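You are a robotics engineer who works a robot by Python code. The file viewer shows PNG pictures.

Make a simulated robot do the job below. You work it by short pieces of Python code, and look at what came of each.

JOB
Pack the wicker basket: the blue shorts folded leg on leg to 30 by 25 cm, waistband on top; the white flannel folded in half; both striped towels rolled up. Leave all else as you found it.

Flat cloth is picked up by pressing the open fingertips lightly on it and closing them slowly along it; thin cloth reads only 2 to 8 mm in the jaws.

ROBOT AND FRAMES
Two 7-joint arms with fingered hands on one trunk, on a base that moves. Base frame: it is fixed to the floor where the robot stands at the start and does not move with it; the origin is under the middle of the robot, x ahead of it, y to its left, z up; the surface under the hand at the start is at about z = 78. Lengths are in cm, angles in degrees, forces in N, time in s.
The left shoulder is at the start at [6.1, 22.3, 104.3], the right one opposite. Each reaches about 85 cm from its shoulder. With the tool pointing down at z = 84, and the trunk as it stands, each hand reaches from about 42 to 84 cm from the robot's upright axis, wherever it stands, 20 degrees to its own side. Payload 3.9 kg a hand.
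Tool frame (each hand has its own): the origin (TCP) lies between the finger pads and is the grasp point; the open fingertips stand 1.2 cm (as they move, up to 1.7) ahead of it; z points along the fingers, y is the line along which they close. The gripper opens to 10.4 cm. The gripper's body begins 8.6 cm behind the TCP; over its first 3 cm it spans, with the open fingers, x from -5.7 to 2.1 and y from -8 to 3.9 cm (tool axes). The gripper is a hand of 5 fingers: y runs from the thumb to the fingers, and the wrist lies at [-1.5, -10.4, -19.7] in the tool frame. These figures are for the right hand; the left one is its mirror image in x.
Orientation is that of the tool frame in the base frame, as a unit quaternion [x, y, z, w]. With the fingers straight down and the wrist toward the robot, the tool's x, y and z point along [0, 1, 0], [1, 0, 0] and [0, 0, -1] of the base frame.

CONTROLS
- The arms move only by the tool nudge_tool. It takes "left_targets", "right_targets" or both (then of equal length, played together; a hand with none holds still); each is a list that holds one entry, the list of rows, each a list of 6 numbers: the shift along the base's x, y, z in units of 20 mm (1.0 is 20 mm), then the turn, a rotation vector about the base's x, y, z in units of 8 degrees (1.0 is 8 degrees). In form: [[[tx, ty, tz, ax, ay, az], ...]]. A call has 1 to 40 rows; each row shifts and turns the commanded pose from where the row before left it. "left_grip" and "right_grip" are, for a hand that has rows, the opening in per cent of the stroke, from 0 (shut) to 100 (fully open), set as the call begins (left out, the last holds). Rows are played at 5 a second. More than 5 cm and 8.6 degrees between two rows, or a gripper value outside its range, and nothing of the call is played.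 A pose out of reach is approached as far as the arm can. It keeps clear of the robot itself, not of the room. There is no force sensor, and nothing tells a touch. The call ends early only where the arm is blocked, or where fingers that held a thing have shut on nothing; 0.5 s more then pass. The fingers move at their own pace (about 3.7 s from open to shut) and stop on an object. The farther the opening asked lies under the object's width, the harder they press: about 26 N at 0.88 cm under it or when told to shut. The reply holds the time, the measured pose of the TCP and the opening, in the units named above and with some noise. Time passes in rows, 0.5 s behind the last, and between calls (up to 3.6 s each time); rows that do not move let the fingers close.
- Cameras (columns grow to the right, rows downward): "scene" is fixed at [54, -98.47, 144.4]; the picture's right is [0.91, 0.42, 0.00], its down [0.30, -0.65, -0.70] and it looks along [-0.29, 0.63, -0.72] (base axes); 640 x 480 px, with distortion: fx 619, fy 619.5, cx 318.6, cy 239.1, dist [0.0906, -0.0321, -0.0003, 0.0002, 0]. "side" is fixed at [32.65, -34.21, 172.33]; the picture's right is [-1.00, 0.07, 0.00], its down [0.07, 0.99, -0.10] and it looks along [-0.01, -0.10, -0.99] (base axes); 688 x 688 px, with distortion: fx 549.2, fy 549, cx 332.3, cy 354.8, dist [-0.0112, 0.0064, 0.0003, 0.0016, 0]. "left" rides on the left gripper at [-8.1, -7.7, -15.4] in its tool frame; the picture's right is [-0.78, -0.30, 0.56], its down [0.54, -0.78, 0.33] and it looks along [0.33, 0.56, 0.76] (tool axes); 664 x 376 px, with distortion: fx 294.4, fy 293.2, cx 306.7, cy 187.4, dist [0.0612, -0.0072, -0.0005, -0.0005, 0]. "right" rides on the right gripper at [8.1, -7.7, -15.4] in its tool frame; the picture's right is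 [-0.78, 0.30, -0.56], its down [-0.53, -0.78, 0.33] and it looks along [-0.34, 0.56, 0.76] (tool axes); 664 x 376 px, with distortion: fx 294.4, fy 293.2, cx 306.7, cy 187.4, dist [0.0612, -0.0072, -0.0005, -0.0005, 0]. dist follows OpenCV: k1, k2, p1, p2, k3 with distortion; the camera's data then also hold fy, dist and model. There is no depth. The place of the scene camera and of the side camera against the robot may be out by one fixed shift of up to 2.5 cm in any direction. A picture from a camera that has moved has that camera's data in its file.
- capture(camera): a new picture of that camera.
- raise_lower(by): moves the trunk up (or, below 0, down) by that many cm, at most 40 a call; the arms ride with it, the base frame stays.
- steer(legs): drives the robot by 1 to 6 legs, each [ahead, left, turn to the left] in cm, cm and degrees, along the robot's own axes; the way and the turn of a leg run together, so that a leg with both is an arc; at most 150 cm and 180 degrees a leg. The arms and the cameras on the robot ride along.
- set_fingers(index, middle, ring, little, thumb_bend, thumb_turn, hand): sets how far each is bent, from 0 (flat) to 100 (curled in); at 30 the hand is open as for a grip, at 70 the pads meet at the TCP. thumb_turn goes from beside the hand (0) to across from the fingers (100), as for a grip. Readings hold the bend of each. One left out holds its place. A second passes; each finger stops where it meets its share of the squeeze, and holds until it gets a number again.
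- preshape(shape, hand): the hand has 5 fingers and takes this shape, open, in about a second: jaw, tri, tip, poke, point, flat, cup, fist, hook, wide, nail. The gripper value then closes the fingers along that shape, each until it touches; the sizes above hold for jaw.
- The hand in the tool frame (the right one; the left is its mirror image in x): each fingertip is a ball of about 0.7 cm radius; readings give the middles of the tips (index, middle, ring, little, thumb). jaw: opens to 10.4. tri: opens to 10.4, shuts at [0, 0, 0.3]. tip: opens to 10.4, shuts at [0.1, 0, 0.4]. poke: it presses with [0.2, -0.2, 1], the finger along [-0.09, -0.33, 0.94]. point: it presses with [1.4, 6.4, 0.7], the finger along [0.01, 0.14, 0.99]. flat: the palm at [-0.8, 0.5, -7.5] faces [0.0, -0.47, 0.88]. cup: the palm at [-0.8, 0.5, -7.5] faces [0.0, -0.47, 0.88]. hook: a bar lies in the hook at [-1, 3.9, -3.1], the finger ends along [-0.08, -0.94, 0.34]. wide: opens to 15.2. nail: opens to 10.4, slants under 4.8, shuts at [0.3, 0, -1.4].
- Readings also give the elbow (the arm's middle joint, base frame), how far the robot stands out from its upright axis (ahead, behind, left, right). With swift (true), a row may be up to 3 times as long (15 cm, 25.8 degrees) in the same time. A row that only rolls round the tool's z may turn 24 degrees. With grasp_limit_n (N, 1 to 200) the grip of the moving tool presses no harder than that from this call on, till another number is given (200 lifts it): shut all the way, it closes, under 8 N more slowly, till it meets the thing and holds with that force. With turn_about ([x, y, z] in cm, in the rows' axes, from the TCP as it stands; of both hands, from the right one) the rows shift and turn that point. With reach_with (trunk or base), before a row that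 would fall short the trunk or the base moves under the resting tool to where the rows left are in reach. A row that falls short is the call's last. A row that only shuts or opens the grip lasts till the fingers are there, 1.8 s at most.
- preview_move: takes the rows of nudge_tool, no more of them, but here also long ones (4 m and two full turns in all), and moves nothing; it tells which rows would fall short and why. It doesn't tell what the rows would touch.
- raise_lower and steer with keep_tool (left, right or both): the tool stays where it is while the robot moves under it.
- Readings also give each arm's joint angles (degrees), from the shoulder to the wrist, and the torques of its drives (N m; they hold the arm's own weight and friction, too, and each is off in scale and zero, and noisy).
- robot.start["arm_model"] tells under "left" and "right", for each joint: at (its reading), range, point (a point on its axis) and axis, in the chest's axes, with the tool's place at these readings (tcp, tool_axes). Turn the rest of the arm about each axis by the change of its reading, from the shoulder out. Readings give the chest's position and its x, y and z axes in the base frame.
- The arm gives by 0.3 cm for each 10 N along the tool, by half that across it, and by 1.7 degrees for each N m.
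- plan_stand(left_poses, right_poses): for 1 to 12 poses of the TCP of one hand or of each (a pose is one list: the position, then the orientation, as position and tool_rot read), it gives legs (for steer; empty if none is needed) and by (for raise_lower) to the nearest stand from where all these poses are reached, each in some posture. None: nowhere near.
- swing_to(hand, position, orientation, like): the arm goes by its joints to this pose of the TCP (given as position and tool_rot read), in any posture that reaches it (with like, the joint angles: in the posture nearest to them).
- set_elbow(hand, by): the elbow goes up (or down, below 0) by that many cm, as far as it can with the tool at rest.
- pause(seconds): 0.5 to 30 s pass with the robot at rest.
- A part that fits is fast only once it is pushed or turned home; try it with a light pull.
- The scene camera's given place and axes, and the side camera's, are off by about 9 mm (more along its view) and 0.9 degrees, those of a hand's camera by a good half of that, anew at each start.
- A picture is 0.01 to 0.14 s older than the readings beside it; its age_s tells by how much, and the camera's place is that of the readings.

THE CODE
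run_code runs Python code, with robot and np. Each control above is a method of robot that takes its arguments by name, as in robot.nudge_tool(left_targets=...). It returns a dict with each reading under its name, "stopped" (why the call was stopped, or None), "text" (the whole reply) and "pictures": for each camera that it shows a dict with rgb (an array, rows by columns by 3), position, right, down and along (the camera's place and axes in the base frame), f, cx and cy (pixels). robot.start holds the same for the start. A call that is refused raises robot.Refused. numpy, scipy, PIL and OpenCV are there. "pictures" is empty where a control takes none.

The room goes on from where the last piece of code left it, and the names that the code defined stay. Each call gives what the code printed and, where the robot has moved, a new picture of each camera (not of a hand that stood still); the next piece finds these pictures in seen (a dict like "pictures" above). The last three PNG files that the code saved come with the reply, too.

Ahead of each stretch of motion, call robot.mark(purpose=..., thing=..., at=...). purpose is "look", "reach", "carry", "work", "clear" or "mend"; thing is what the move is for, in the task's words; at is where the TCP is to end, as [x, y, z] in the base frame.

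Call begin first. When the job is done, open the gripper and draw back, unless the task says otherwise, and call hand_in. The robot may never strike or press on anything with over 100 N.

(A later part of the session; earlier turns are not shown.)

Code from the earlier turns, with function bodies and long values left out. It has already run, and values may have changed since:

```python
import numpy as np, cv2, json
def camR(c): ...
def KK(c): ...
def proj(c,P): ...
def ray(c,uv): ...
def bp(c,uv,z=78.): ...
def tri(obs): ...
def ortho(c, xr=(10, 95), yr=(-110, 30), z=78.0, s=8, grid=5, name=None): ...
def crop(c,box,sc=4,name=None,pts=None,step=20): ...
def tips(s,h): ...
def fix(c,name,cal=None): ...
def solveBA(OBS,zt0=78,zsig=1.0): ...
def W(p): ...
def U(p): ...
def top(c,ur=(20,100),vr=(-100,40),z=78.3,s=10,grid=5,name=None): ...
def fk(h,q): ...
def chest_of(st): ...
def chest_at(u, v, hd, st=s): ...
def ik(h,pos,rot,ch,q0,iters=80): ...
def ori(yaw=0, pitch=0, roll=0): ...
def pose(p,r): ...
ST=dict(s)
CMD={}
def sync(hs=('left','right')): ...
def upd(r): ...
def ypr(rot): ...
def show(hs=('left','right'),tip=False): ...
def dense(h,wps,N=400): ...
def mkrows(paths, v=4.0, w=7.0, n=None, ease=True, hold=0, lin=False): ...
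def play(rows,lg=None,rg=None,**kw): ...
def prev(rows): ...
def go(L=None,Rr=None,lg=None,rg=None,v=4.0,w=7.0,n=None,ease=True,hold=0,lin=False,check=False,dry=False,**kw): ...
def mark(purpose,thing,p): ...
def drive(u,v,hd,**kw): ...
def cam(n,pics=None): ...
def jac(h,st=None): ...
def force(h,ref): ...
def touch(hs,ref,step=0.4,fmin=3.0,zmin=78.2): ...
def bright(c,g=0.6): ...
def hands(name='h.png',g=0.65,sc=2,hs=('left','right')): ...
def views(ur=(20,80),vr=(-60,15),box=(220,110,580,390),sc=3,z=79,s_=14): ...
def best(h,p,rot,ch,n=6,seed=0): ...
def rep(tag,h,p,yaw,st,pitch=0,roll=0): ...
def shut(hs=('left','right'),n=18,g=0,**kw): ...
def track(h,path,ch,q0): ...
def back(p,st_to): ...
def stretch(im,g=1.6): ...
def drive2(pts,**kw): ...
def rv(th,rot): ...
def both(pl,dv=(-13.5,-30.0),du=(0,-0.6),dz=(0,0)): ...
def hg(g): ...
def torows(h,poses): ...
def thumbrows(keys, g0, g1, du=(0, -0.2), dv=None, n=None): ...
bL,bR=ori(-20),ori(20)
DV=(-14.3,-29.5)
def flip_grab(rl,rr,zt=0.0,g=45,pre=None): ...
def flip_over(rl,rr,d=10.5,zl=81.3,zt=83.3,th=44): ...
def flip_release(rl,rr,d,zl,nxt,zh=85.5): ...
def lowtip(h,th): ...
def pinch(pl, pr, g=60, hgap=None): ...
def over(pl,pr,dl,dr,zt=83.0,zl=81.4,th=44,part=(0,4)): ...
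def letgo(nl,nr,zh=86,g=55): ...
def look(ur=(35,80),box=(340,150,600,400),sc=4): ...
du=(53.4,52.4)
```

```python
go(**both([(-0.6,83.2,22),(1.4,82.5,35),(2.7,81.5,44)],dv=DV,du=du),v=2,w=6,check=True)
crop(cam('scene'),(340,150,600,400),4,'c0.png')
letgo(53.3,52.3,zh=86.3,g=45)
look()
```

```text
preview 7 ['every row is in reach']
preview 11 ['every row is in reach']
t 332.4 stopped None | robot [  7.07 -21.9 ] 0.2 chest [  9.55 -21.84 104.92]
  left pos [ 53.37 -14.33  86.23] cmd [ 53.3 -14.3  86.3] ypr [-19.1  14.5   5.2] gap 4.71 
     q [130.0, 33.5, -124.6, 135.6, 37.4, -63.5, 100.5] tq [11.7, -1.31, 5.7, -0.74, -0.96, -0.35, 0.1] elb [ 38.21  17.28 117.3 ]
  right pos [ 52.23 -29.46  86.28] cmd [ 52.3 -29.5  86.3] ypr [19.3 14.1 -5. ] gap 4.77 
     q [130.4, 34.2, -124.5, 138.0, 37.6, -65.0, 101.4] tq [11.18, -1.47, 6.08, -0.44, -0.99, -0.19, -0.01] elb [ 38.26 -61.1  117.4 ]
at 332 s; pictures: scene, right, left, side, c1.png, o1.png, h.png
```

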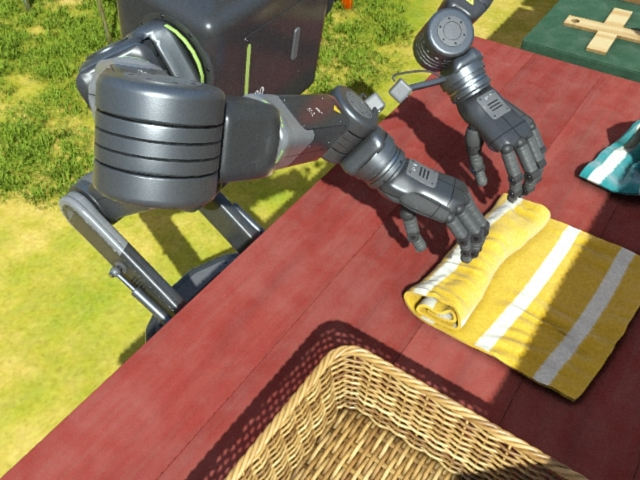

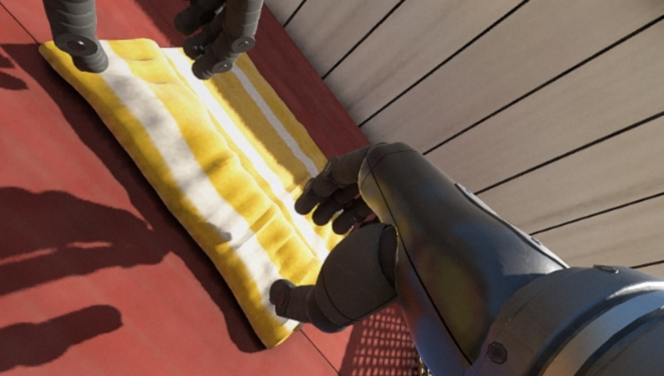

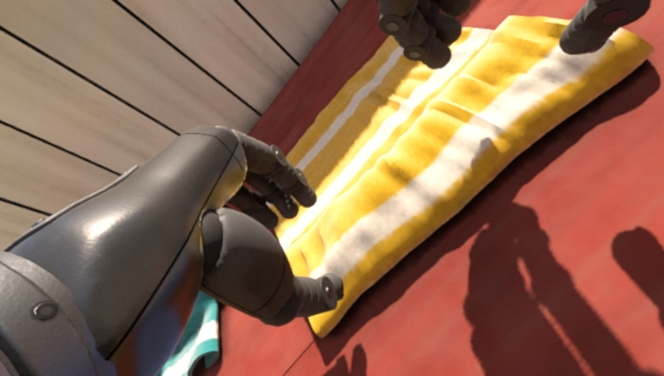

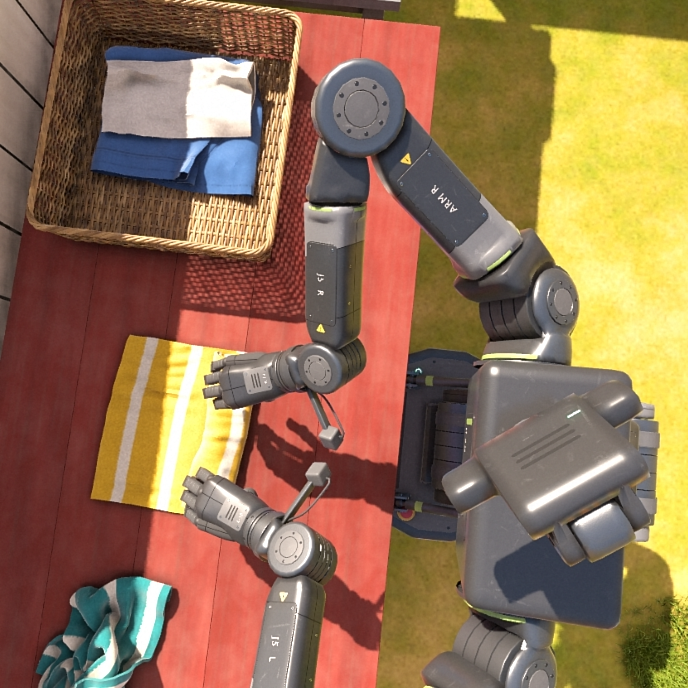

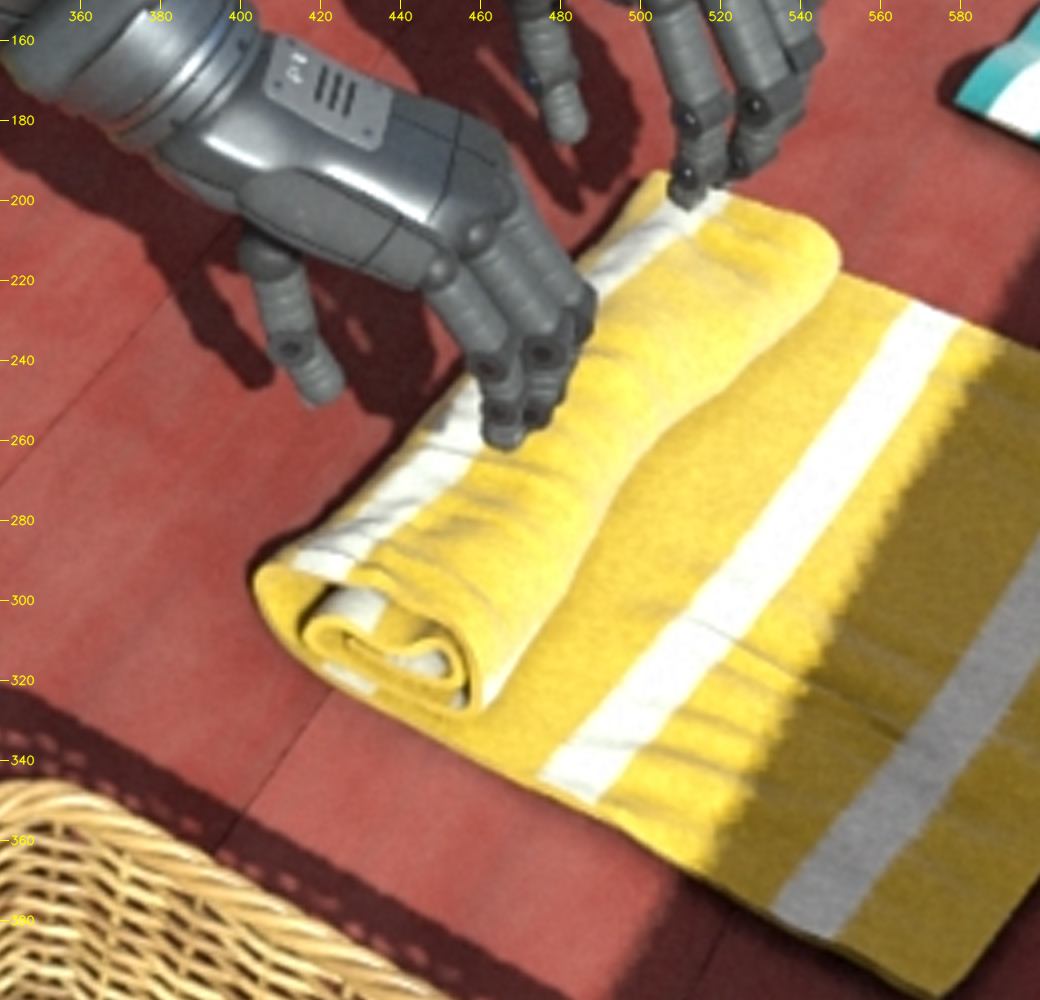

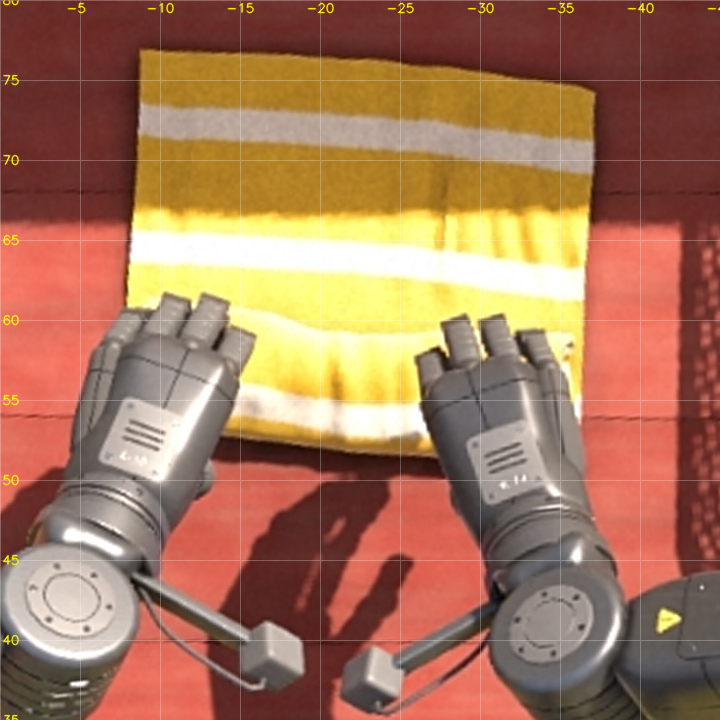

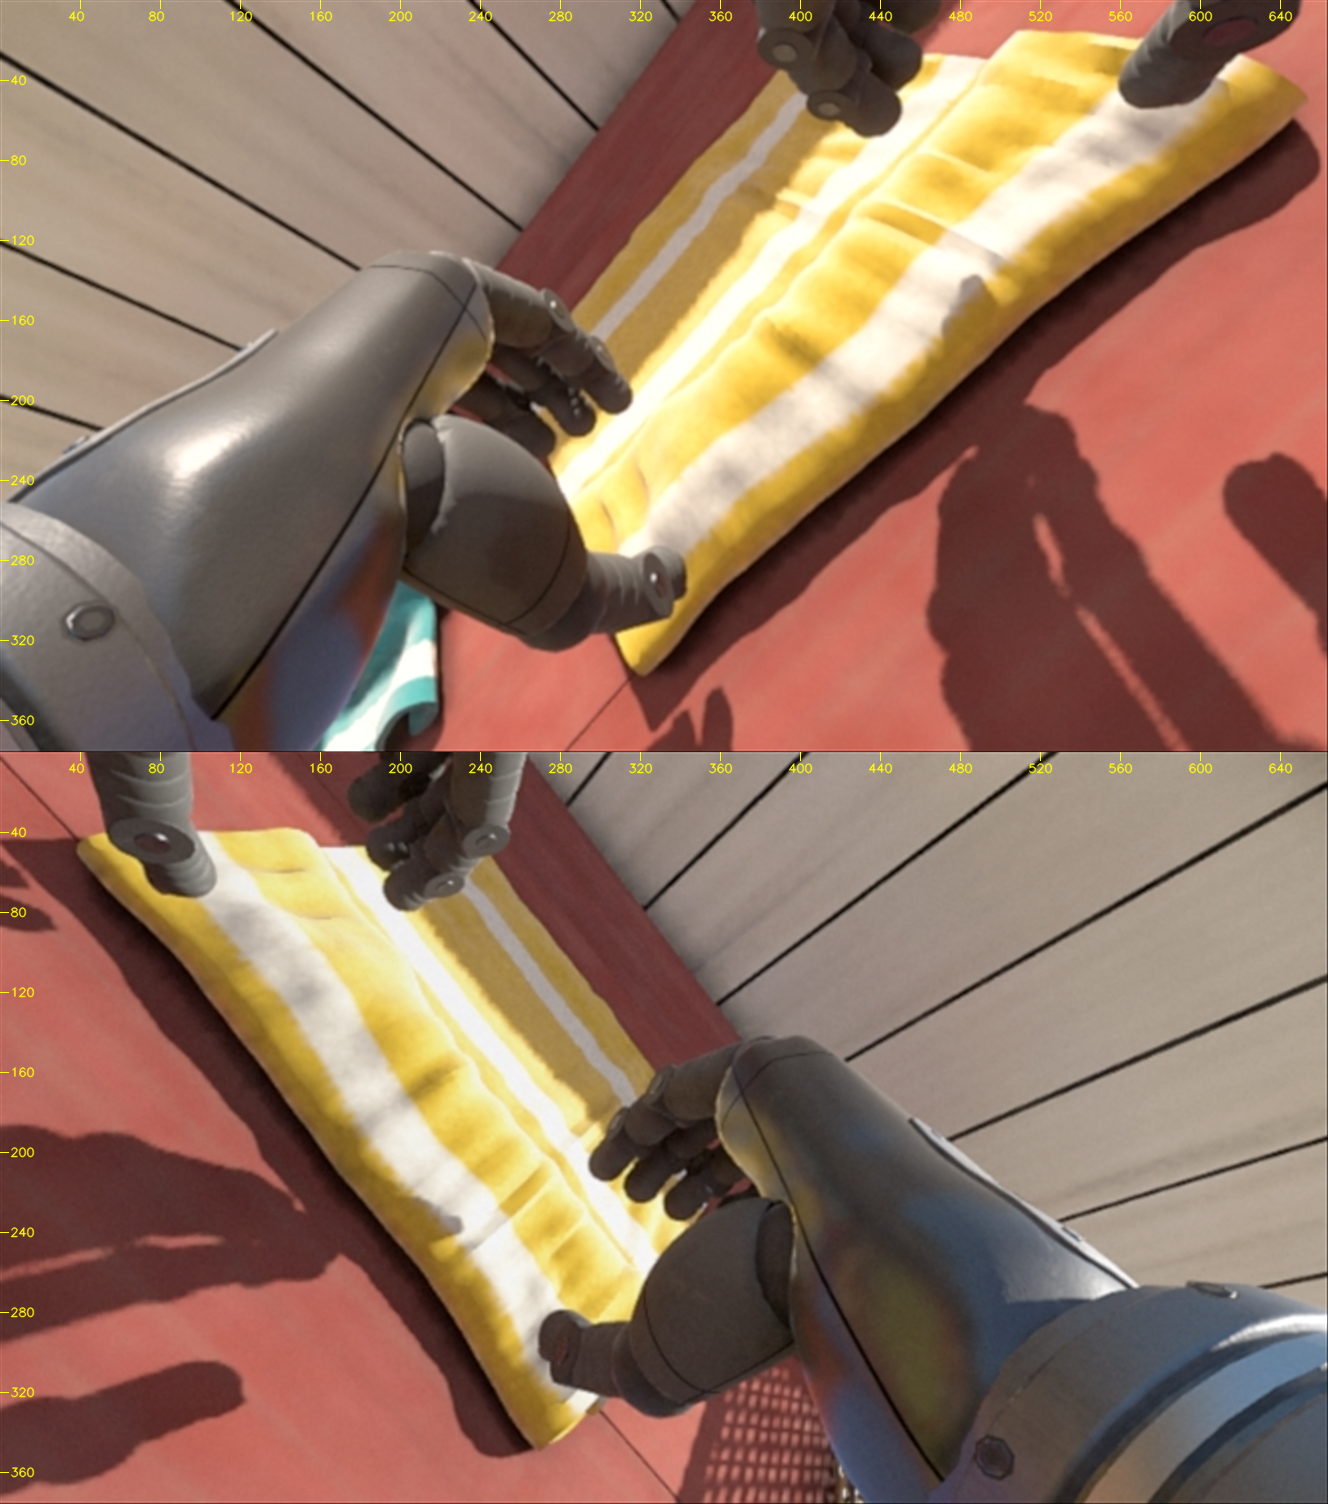

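```python
def turn(pl,pr,hang=2.3,land=4.4,zp=80.55,zh=84.2,zl=81.7,g=45,snap=True):
    du=(pl,pr)
    go(**both([(0,zp+3.2,-11),(0,zp+0.15,-8)],dv=DV,du=du),lg=g,rg=g,v=2,w=5,check=True)
    go(**both([(0,zp,-10)],dv=DV,du=du),lg=0,rg=0,n=int(np.ceil((hg(g)-0.72)/0.28))+1,ease=False,hold=1)
    print('bend',ST['left_bend'],ST['right_bend'],'low',round(lowtip('left',44),2),round(lowtip('right',44),2),'z',U(ST['left_position'])[2],U(ST['right_position'])[2])
    zl=max(zl,79.7-min(lowtip('left',44),lowtip('right',44)))
    go(**both([(0.35*hang,zp+2.3,-2),(hang,zh,12),(hang+0.35*land,zh-0.5,23),(hang+0.72*land,max(zl+0.9,zh-1.4),35),(hang+land,zl,44)],dv=DV,du=du),v=2.2,w=6,check=True)
    if snap: crop(cam('scene'),(380,170,640,420),4,'c0.png')
mark('work','yellow striped towel',(62.7,-14.3,81.7))
turn(56.0,54.4)
letgo(61.5,60,zh=86.8,g=45)
look(ur=(45,80),box=(380,170,640,420))
```

```text
preview 4 ['every row is in reach']
bend [65.0, 67.0, 70.0, 71.0, 65.0, 100.0] [68.0, 69.0, 71.0, 71.0, 65.0, 100.0] low -1.27 -1.14 z 80.71 80.62
preview 11 ['every row is in reach']
preview 11 ['every row is in reach']
t 342.2 stopped None | robot [  7.07 -21.9 ] 0.2 chest [  9.62 -21.83 104.87]
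  left pos [ 61.57 -14.28  86.7 ] cmd [ 61.5 -14.3  86.8] ypr [-19.2  13.9   5. ] gap 4.74 
     q [127.8, 32.6, -123.8, 119.1, 43.0, -52.2, 88.8] tq [13.28, -1.16, 6.6, -1.76, -0.77, -0.03, -0.02] elb [ 39.    16.82 116.4 ]
  right pos [ 59.97 -29.49  86.72] cmd [ 60.  -29.5  86.8] ypr [19.4 13.9 -5.2] gap 4.71 
     q [129.6, 33.3, -125.3, 122.8, 42.0, -53.5, 91.5] tq [12.55, -1.31, 6.76, -0.75, -0.89, -0.04, 0.0] elb [ 38.68 -60.61 117.1 ]
at 342 s; pictures: scene, right, left, side, c1.png, o1.png, h.png
```

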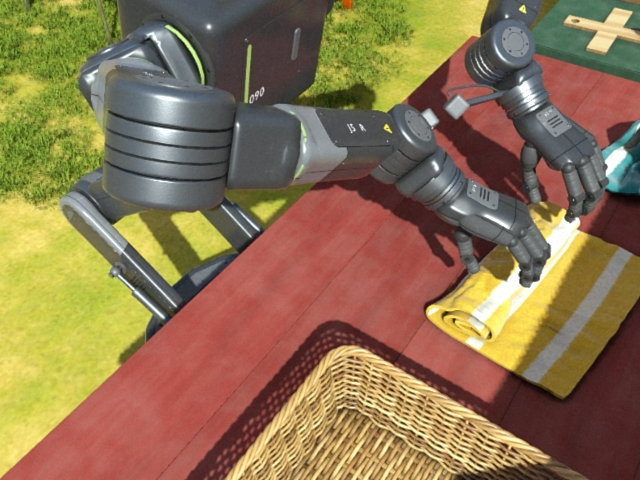

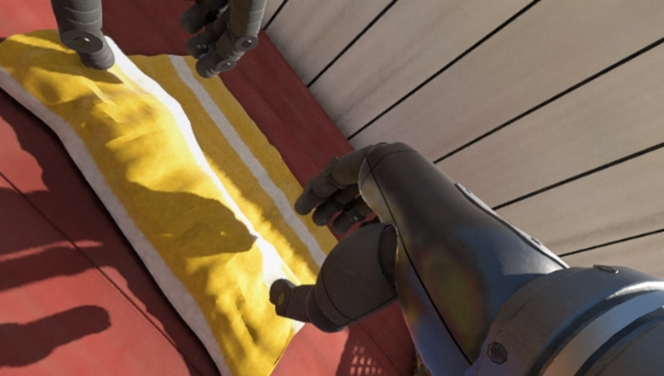

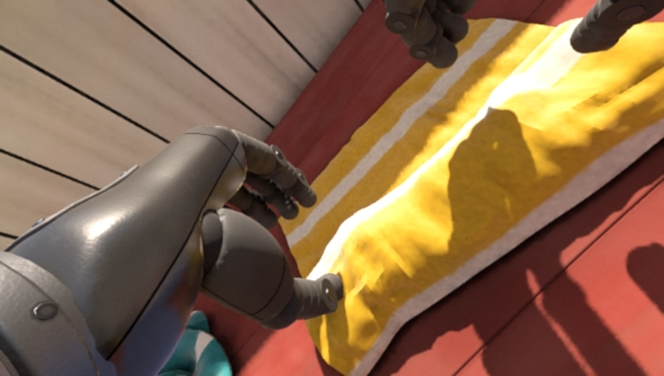

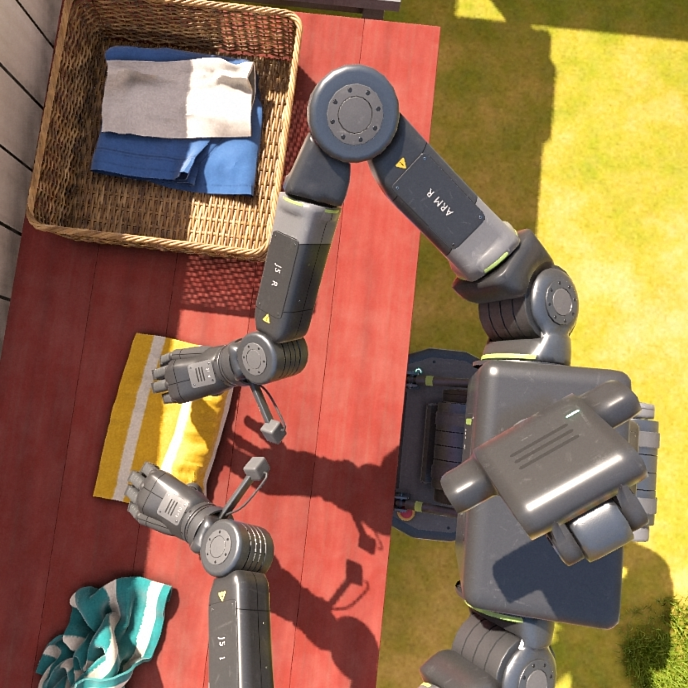

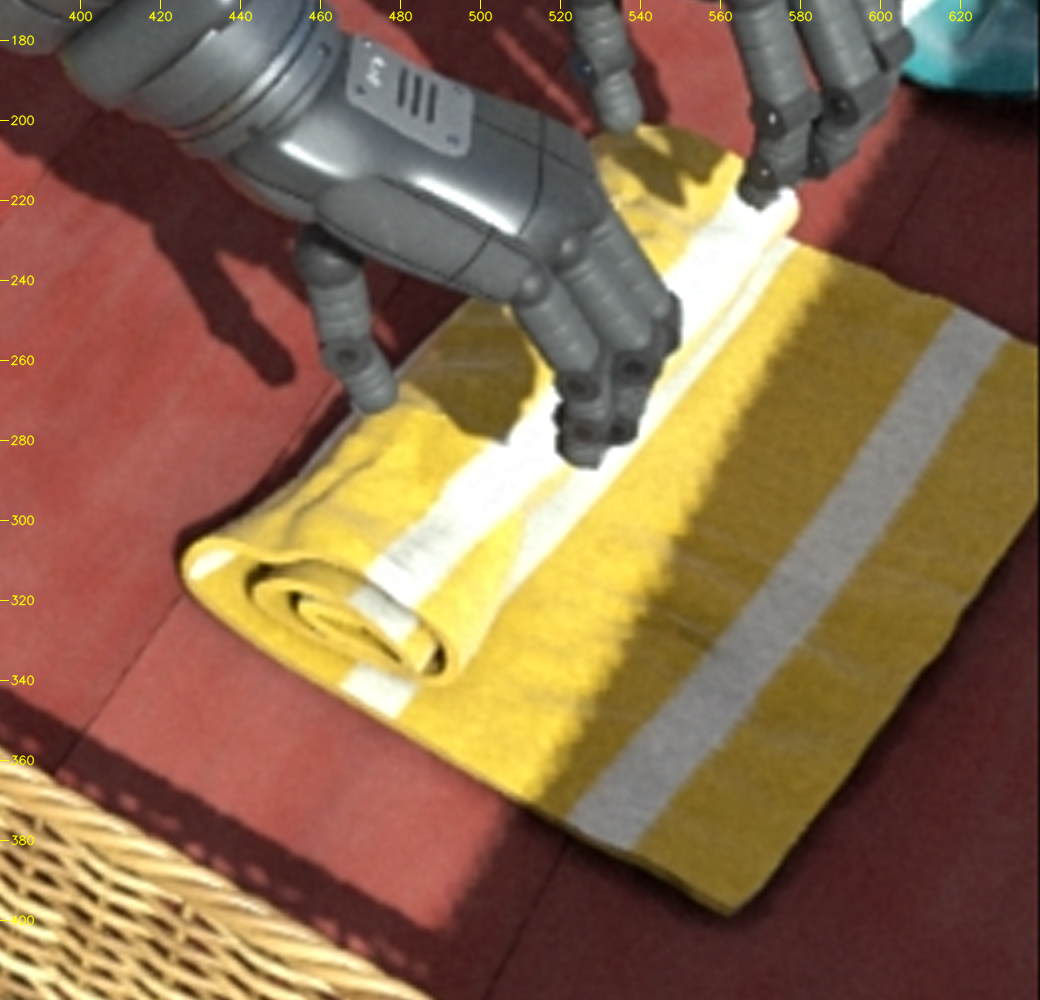

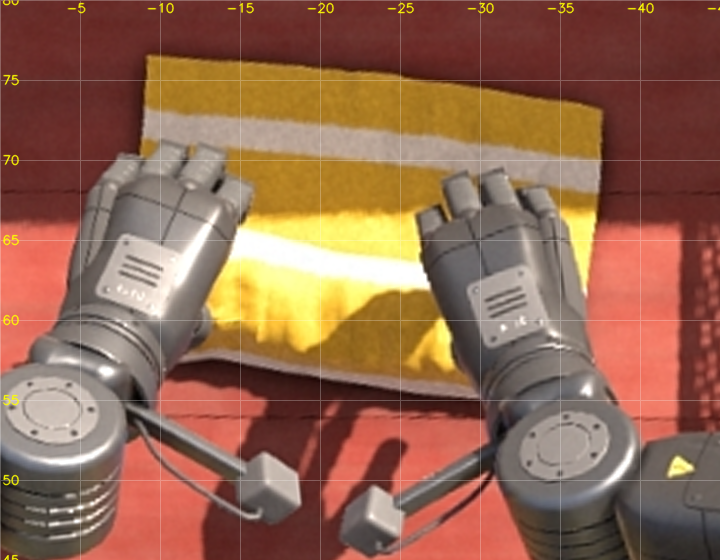

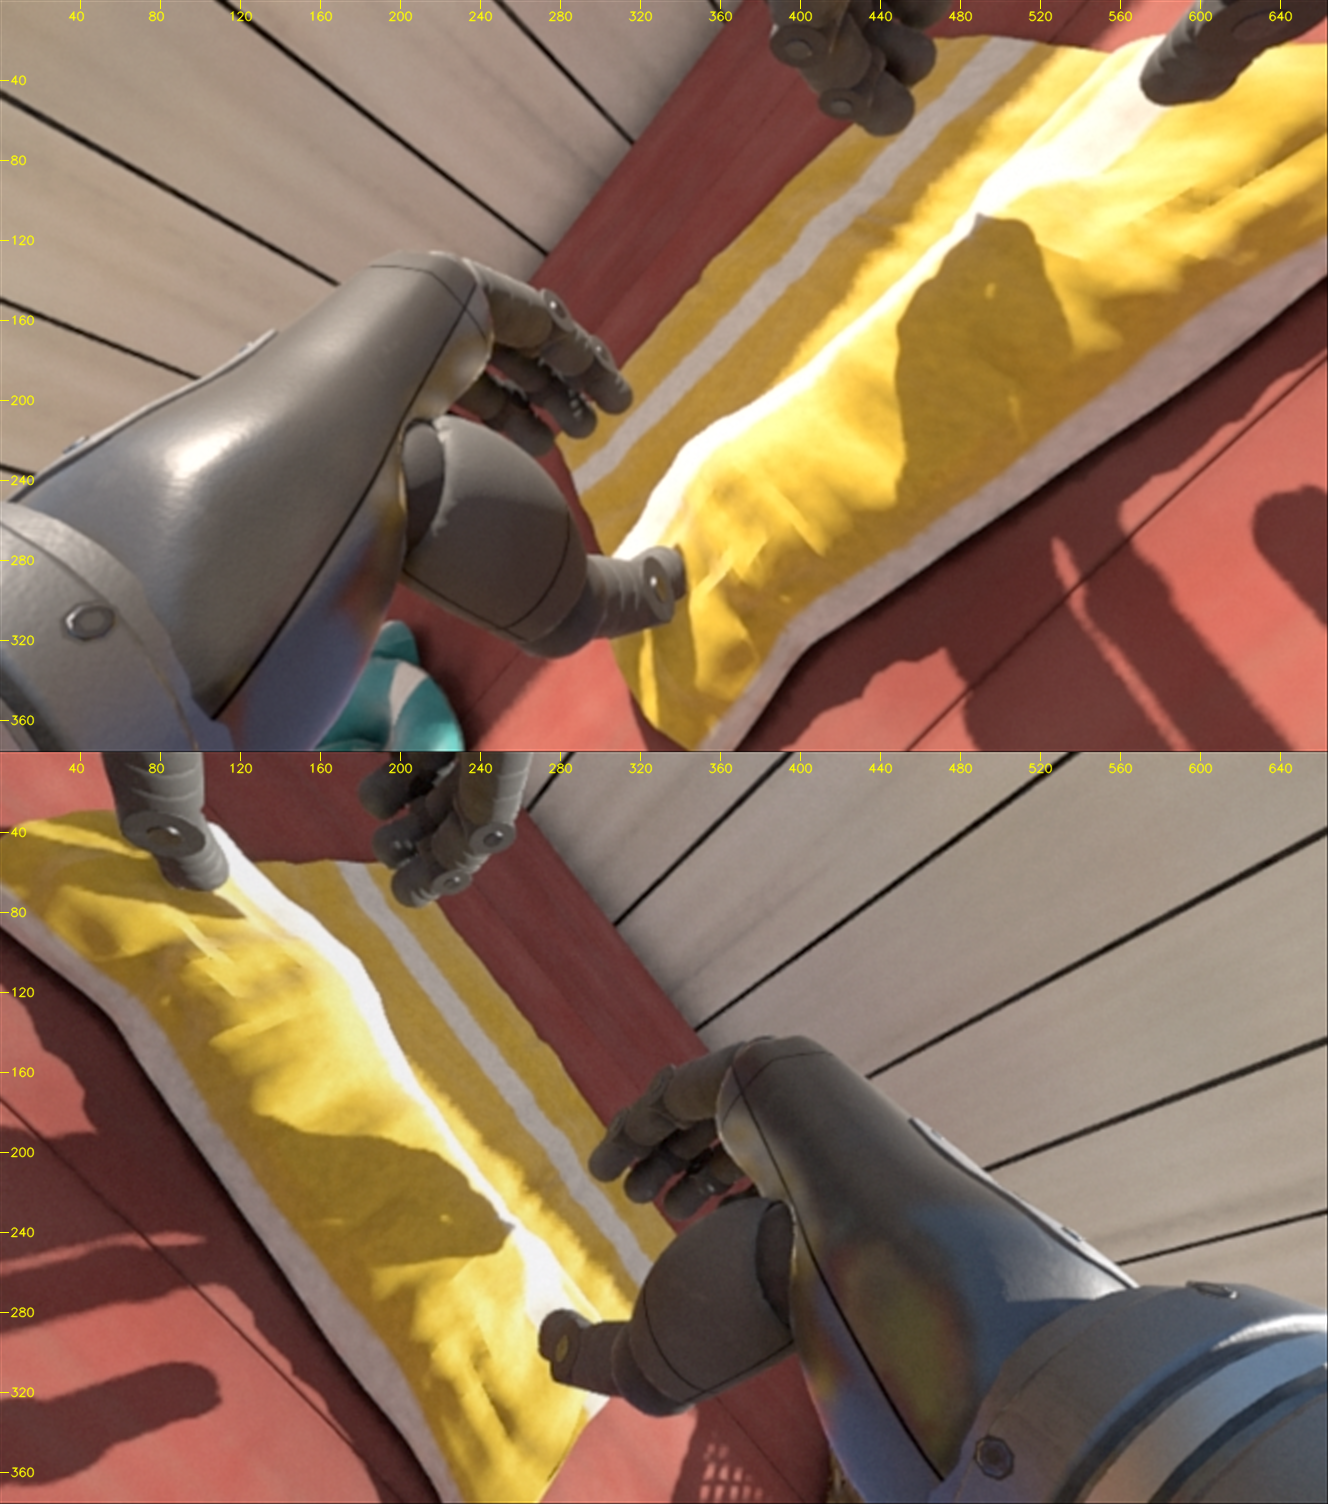

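```python
mark('work','yellow striped towel',(67.0,-14.3,81.9))
turn(61.7,59.5,hang=1.0,land=4.3,zp=80.7,zh=84.6,zl=81.9)
letgo(65.3,63.2,zh=87,g=48)
look(ur=(45,80),box=(400,190,640,420))
```

```text
preview 4 ['every row is in reach']
bend [68.0, 70.0, 71.0, 72.0, 63.0, 100.0] [67.0, 67.0, 70.0, 72.0, 64.0, 100.0] low -0.98 -1.15 z 80.83 80.75
preview 11 ['every row is in reach']
preview 11 ['every row is in reach']
t 353.4 stopped None | robot [  7.07 -21.9 ] 0.2 chest [  9.61 -21.84 104.95]
  left pos [ 65.36 -14.32  86.93] cmd [ 65.3 -14.3  87. ] ypr [-19.4  14.3   5.3] gap 4.99 
     q [125.3, 31.4, -122.3, 111.1, 45.4, -48.5, 83.0] tq [14.34, -1.16, 6.96, -1.81, -0.66, 0.15, 0.02] elb [ 39.72  16.24 115.6 ]
  right pos [ 63.16 -29.46  86.89] cmd [ 63.2 -29.5  87. ] ypr [19.4 14.1 -5. ] gap 4.99 
     q [125.7, 33.5, -121.9, 116.2, 43.9, -51.5, 85.2] tq [13.75, -1.29, 7.19, -0.74, -0.94, -0.02, 0.02] elb [ 39.4  -60.68 115.5 ]
at 353 s; pictures: scene, right, left, side, c1.png, o1.png, h.png
```

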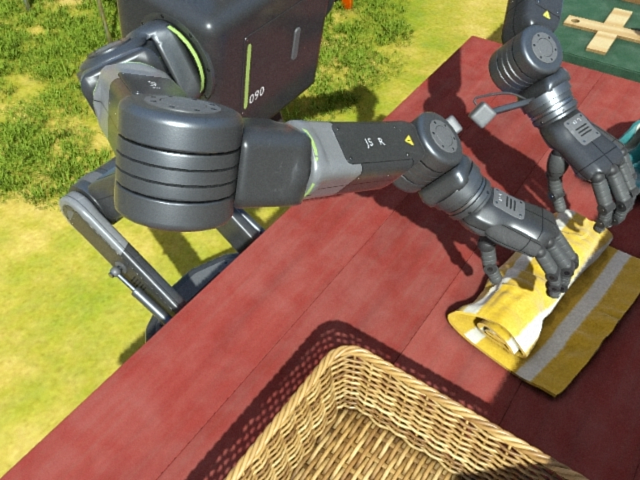

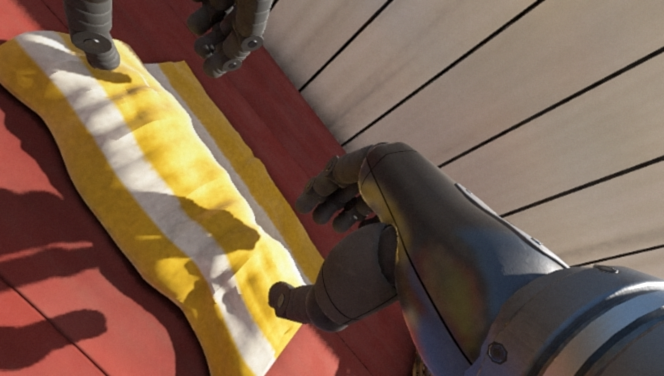

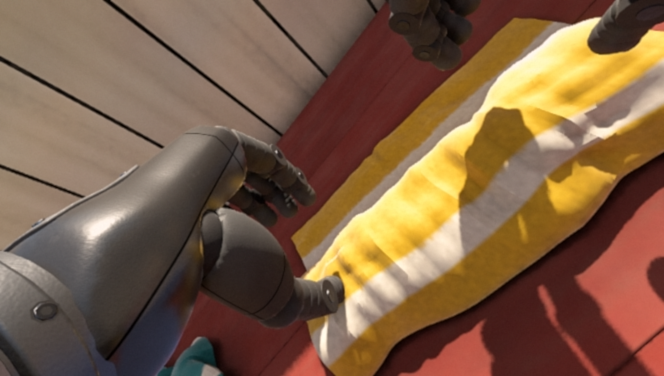

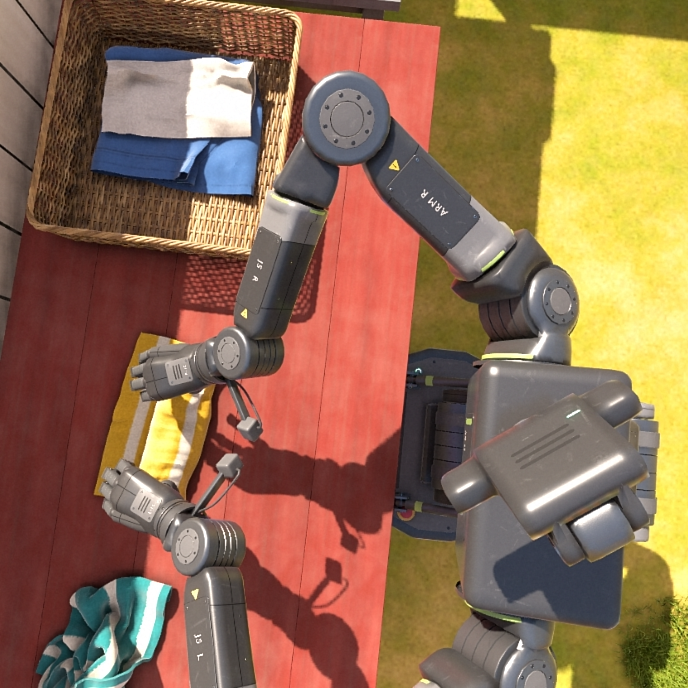

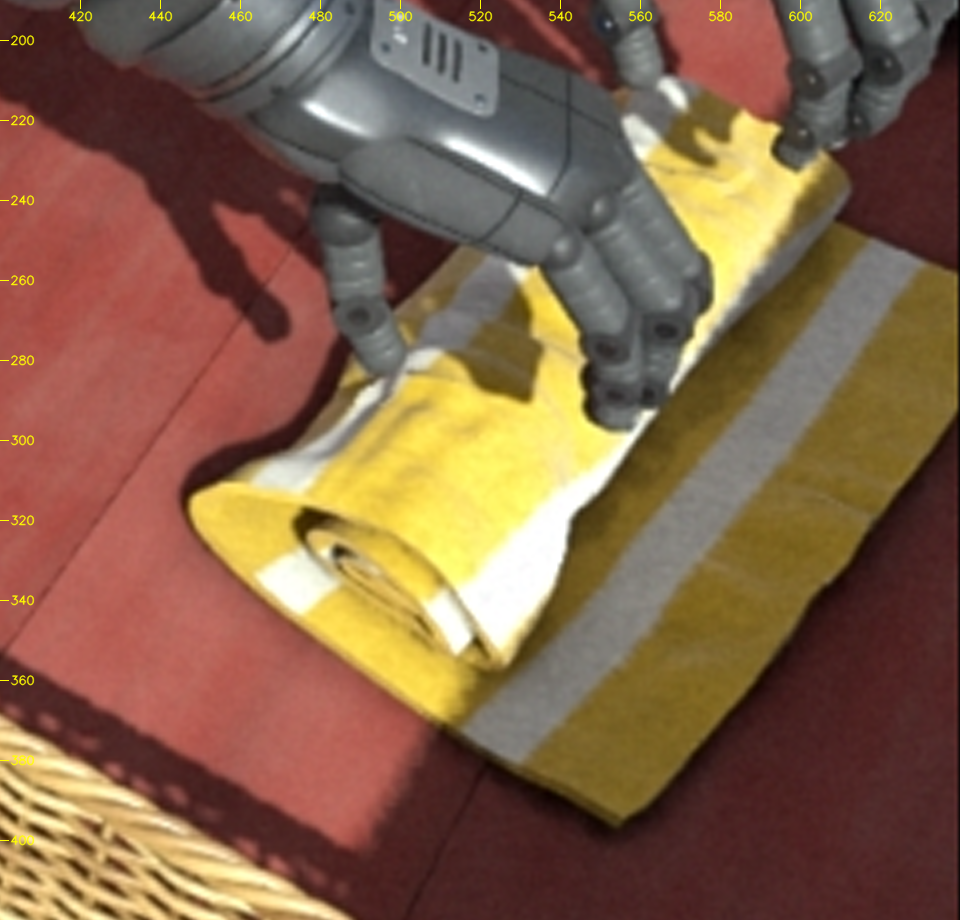

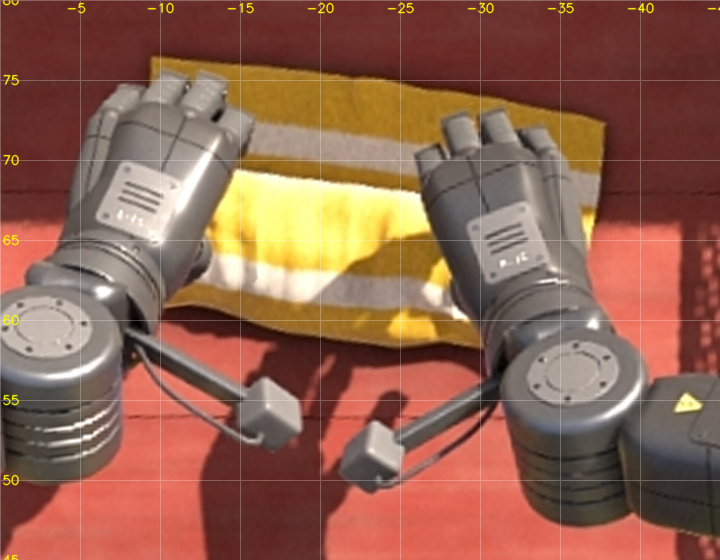

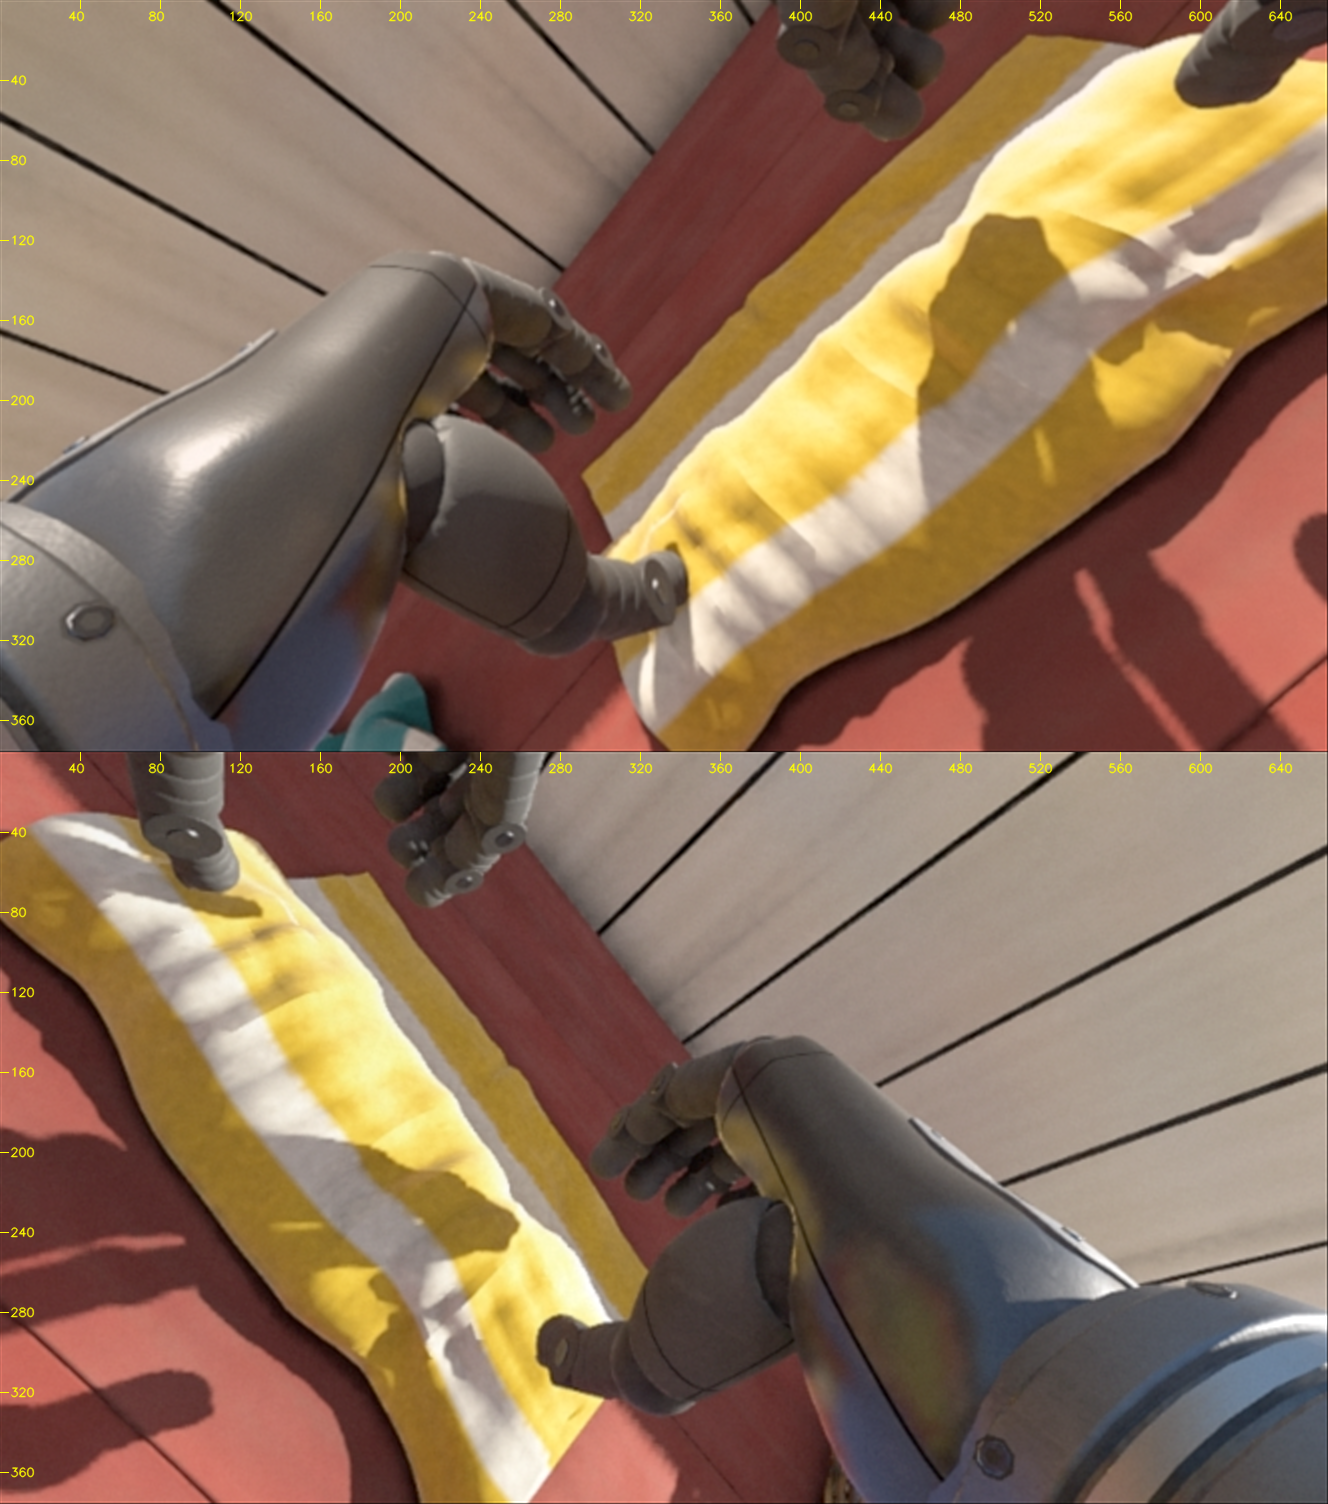

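```python
du=(65.0,63.0);zp=80.8
mark('work','yellow striped towel',(66.2,-14.3,82))
go(**both([(0,zp+3.4,-11),(0,zp+0.15,-8)],dv=DV,du=du),lg=48,rg=48,v=2,w=5,check=True)
go(**both([(0,zp,-10)],dv=DV,du=du),lg=0,rg=0,n=10,ease=False,hold=1)
print(ST['left_bend'],ST['right_bend'])
go(**both([(-0.3,83.2,-2),(-1.6,85.0,12)],dv=DV,du=(64.3,63.0)),v=2,w=6,check=True)
show(['left','right'],True)
views((45,80),(-45,0),(400,190,640,420),4,79.5,16);hands(g=0.8)
```

```text
preview 4 ['every row is in reach']
[66.0, 67.0, 70.0, 71.0, 62.0, 100.0] [63.0, 64.0, 68.0, 70.0, 64.0, 100.0]
preview 5 ['every row is in reach']
t 359.1 stopped None | robot [  7.07 -21.9 ] 0.2 chest [  9.56 -21.84 105.19]
  left pos [ 62.79 -14.34  84.82] cmd [ 62.7 -14.3  85. ] ypr [-19.6 -11.2  -3.9] gap 0.0 
     q [122.4, 28.1, -118.4, 95.3, 91.6, -50.4, 48.8] tq [16.33, 0.11, 7.25, -1.54, -0.34, 0.4, 0.08] elb [ 40.87  14.41 115.  ]
     tips [[-0.59, 0.54, 0.36], [0.92, 0.33, 0.63], [2.81, 0.07, 0.1], [4.3, 0.18, -1.21], [-0.27, -1.98, 0.49]] bend [69.0, 70.0, 72.0, 72.0, 64.0, 100.0] 
     tipsW [[63.0, -15.1, 84.4], [63.3, -13.6, 84.1], [63.8, -11.7, 84.5], [64.6, -10.4, 85.7], [60.8, -13.9, 84.7]]
  right pos [ 61.43 -29.48  84.8 ] cmd [ 61.4 -29.5  85. ] ypr [ 19.7 -11.3   4. ] gap 0.9 
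     q [123.6, 29.7, -119.0, 99.0, 90.2, -50.5, 51.4] tq [14.53, -1.1, 7.56, -1.05, -0.25, 0.17, 0.06] elb [ 40.57 -58.74 115.4 ]
     tips [[0.64, 1.32, 0.37], [-1.12, 1.13, 0.52], [-2.79, 0.76, 0.1], [-4.25, 0.8, -1.26], [0.21, -1.56, 0.32]] bend [66.0, 66.0, 70.0, 70.0, 64.0, 100.0] 
     tipsW [[62.4, -28.4, 84.2], [62.7, -30.1, 84.0], [63.0, -31.8, 84.4], [63.9, -33.2, 85.6], [59.9, -29.8, 84.8]]
at 359 s; pictures: scene, right, left, side, c1.png, o1.png, h.png
```

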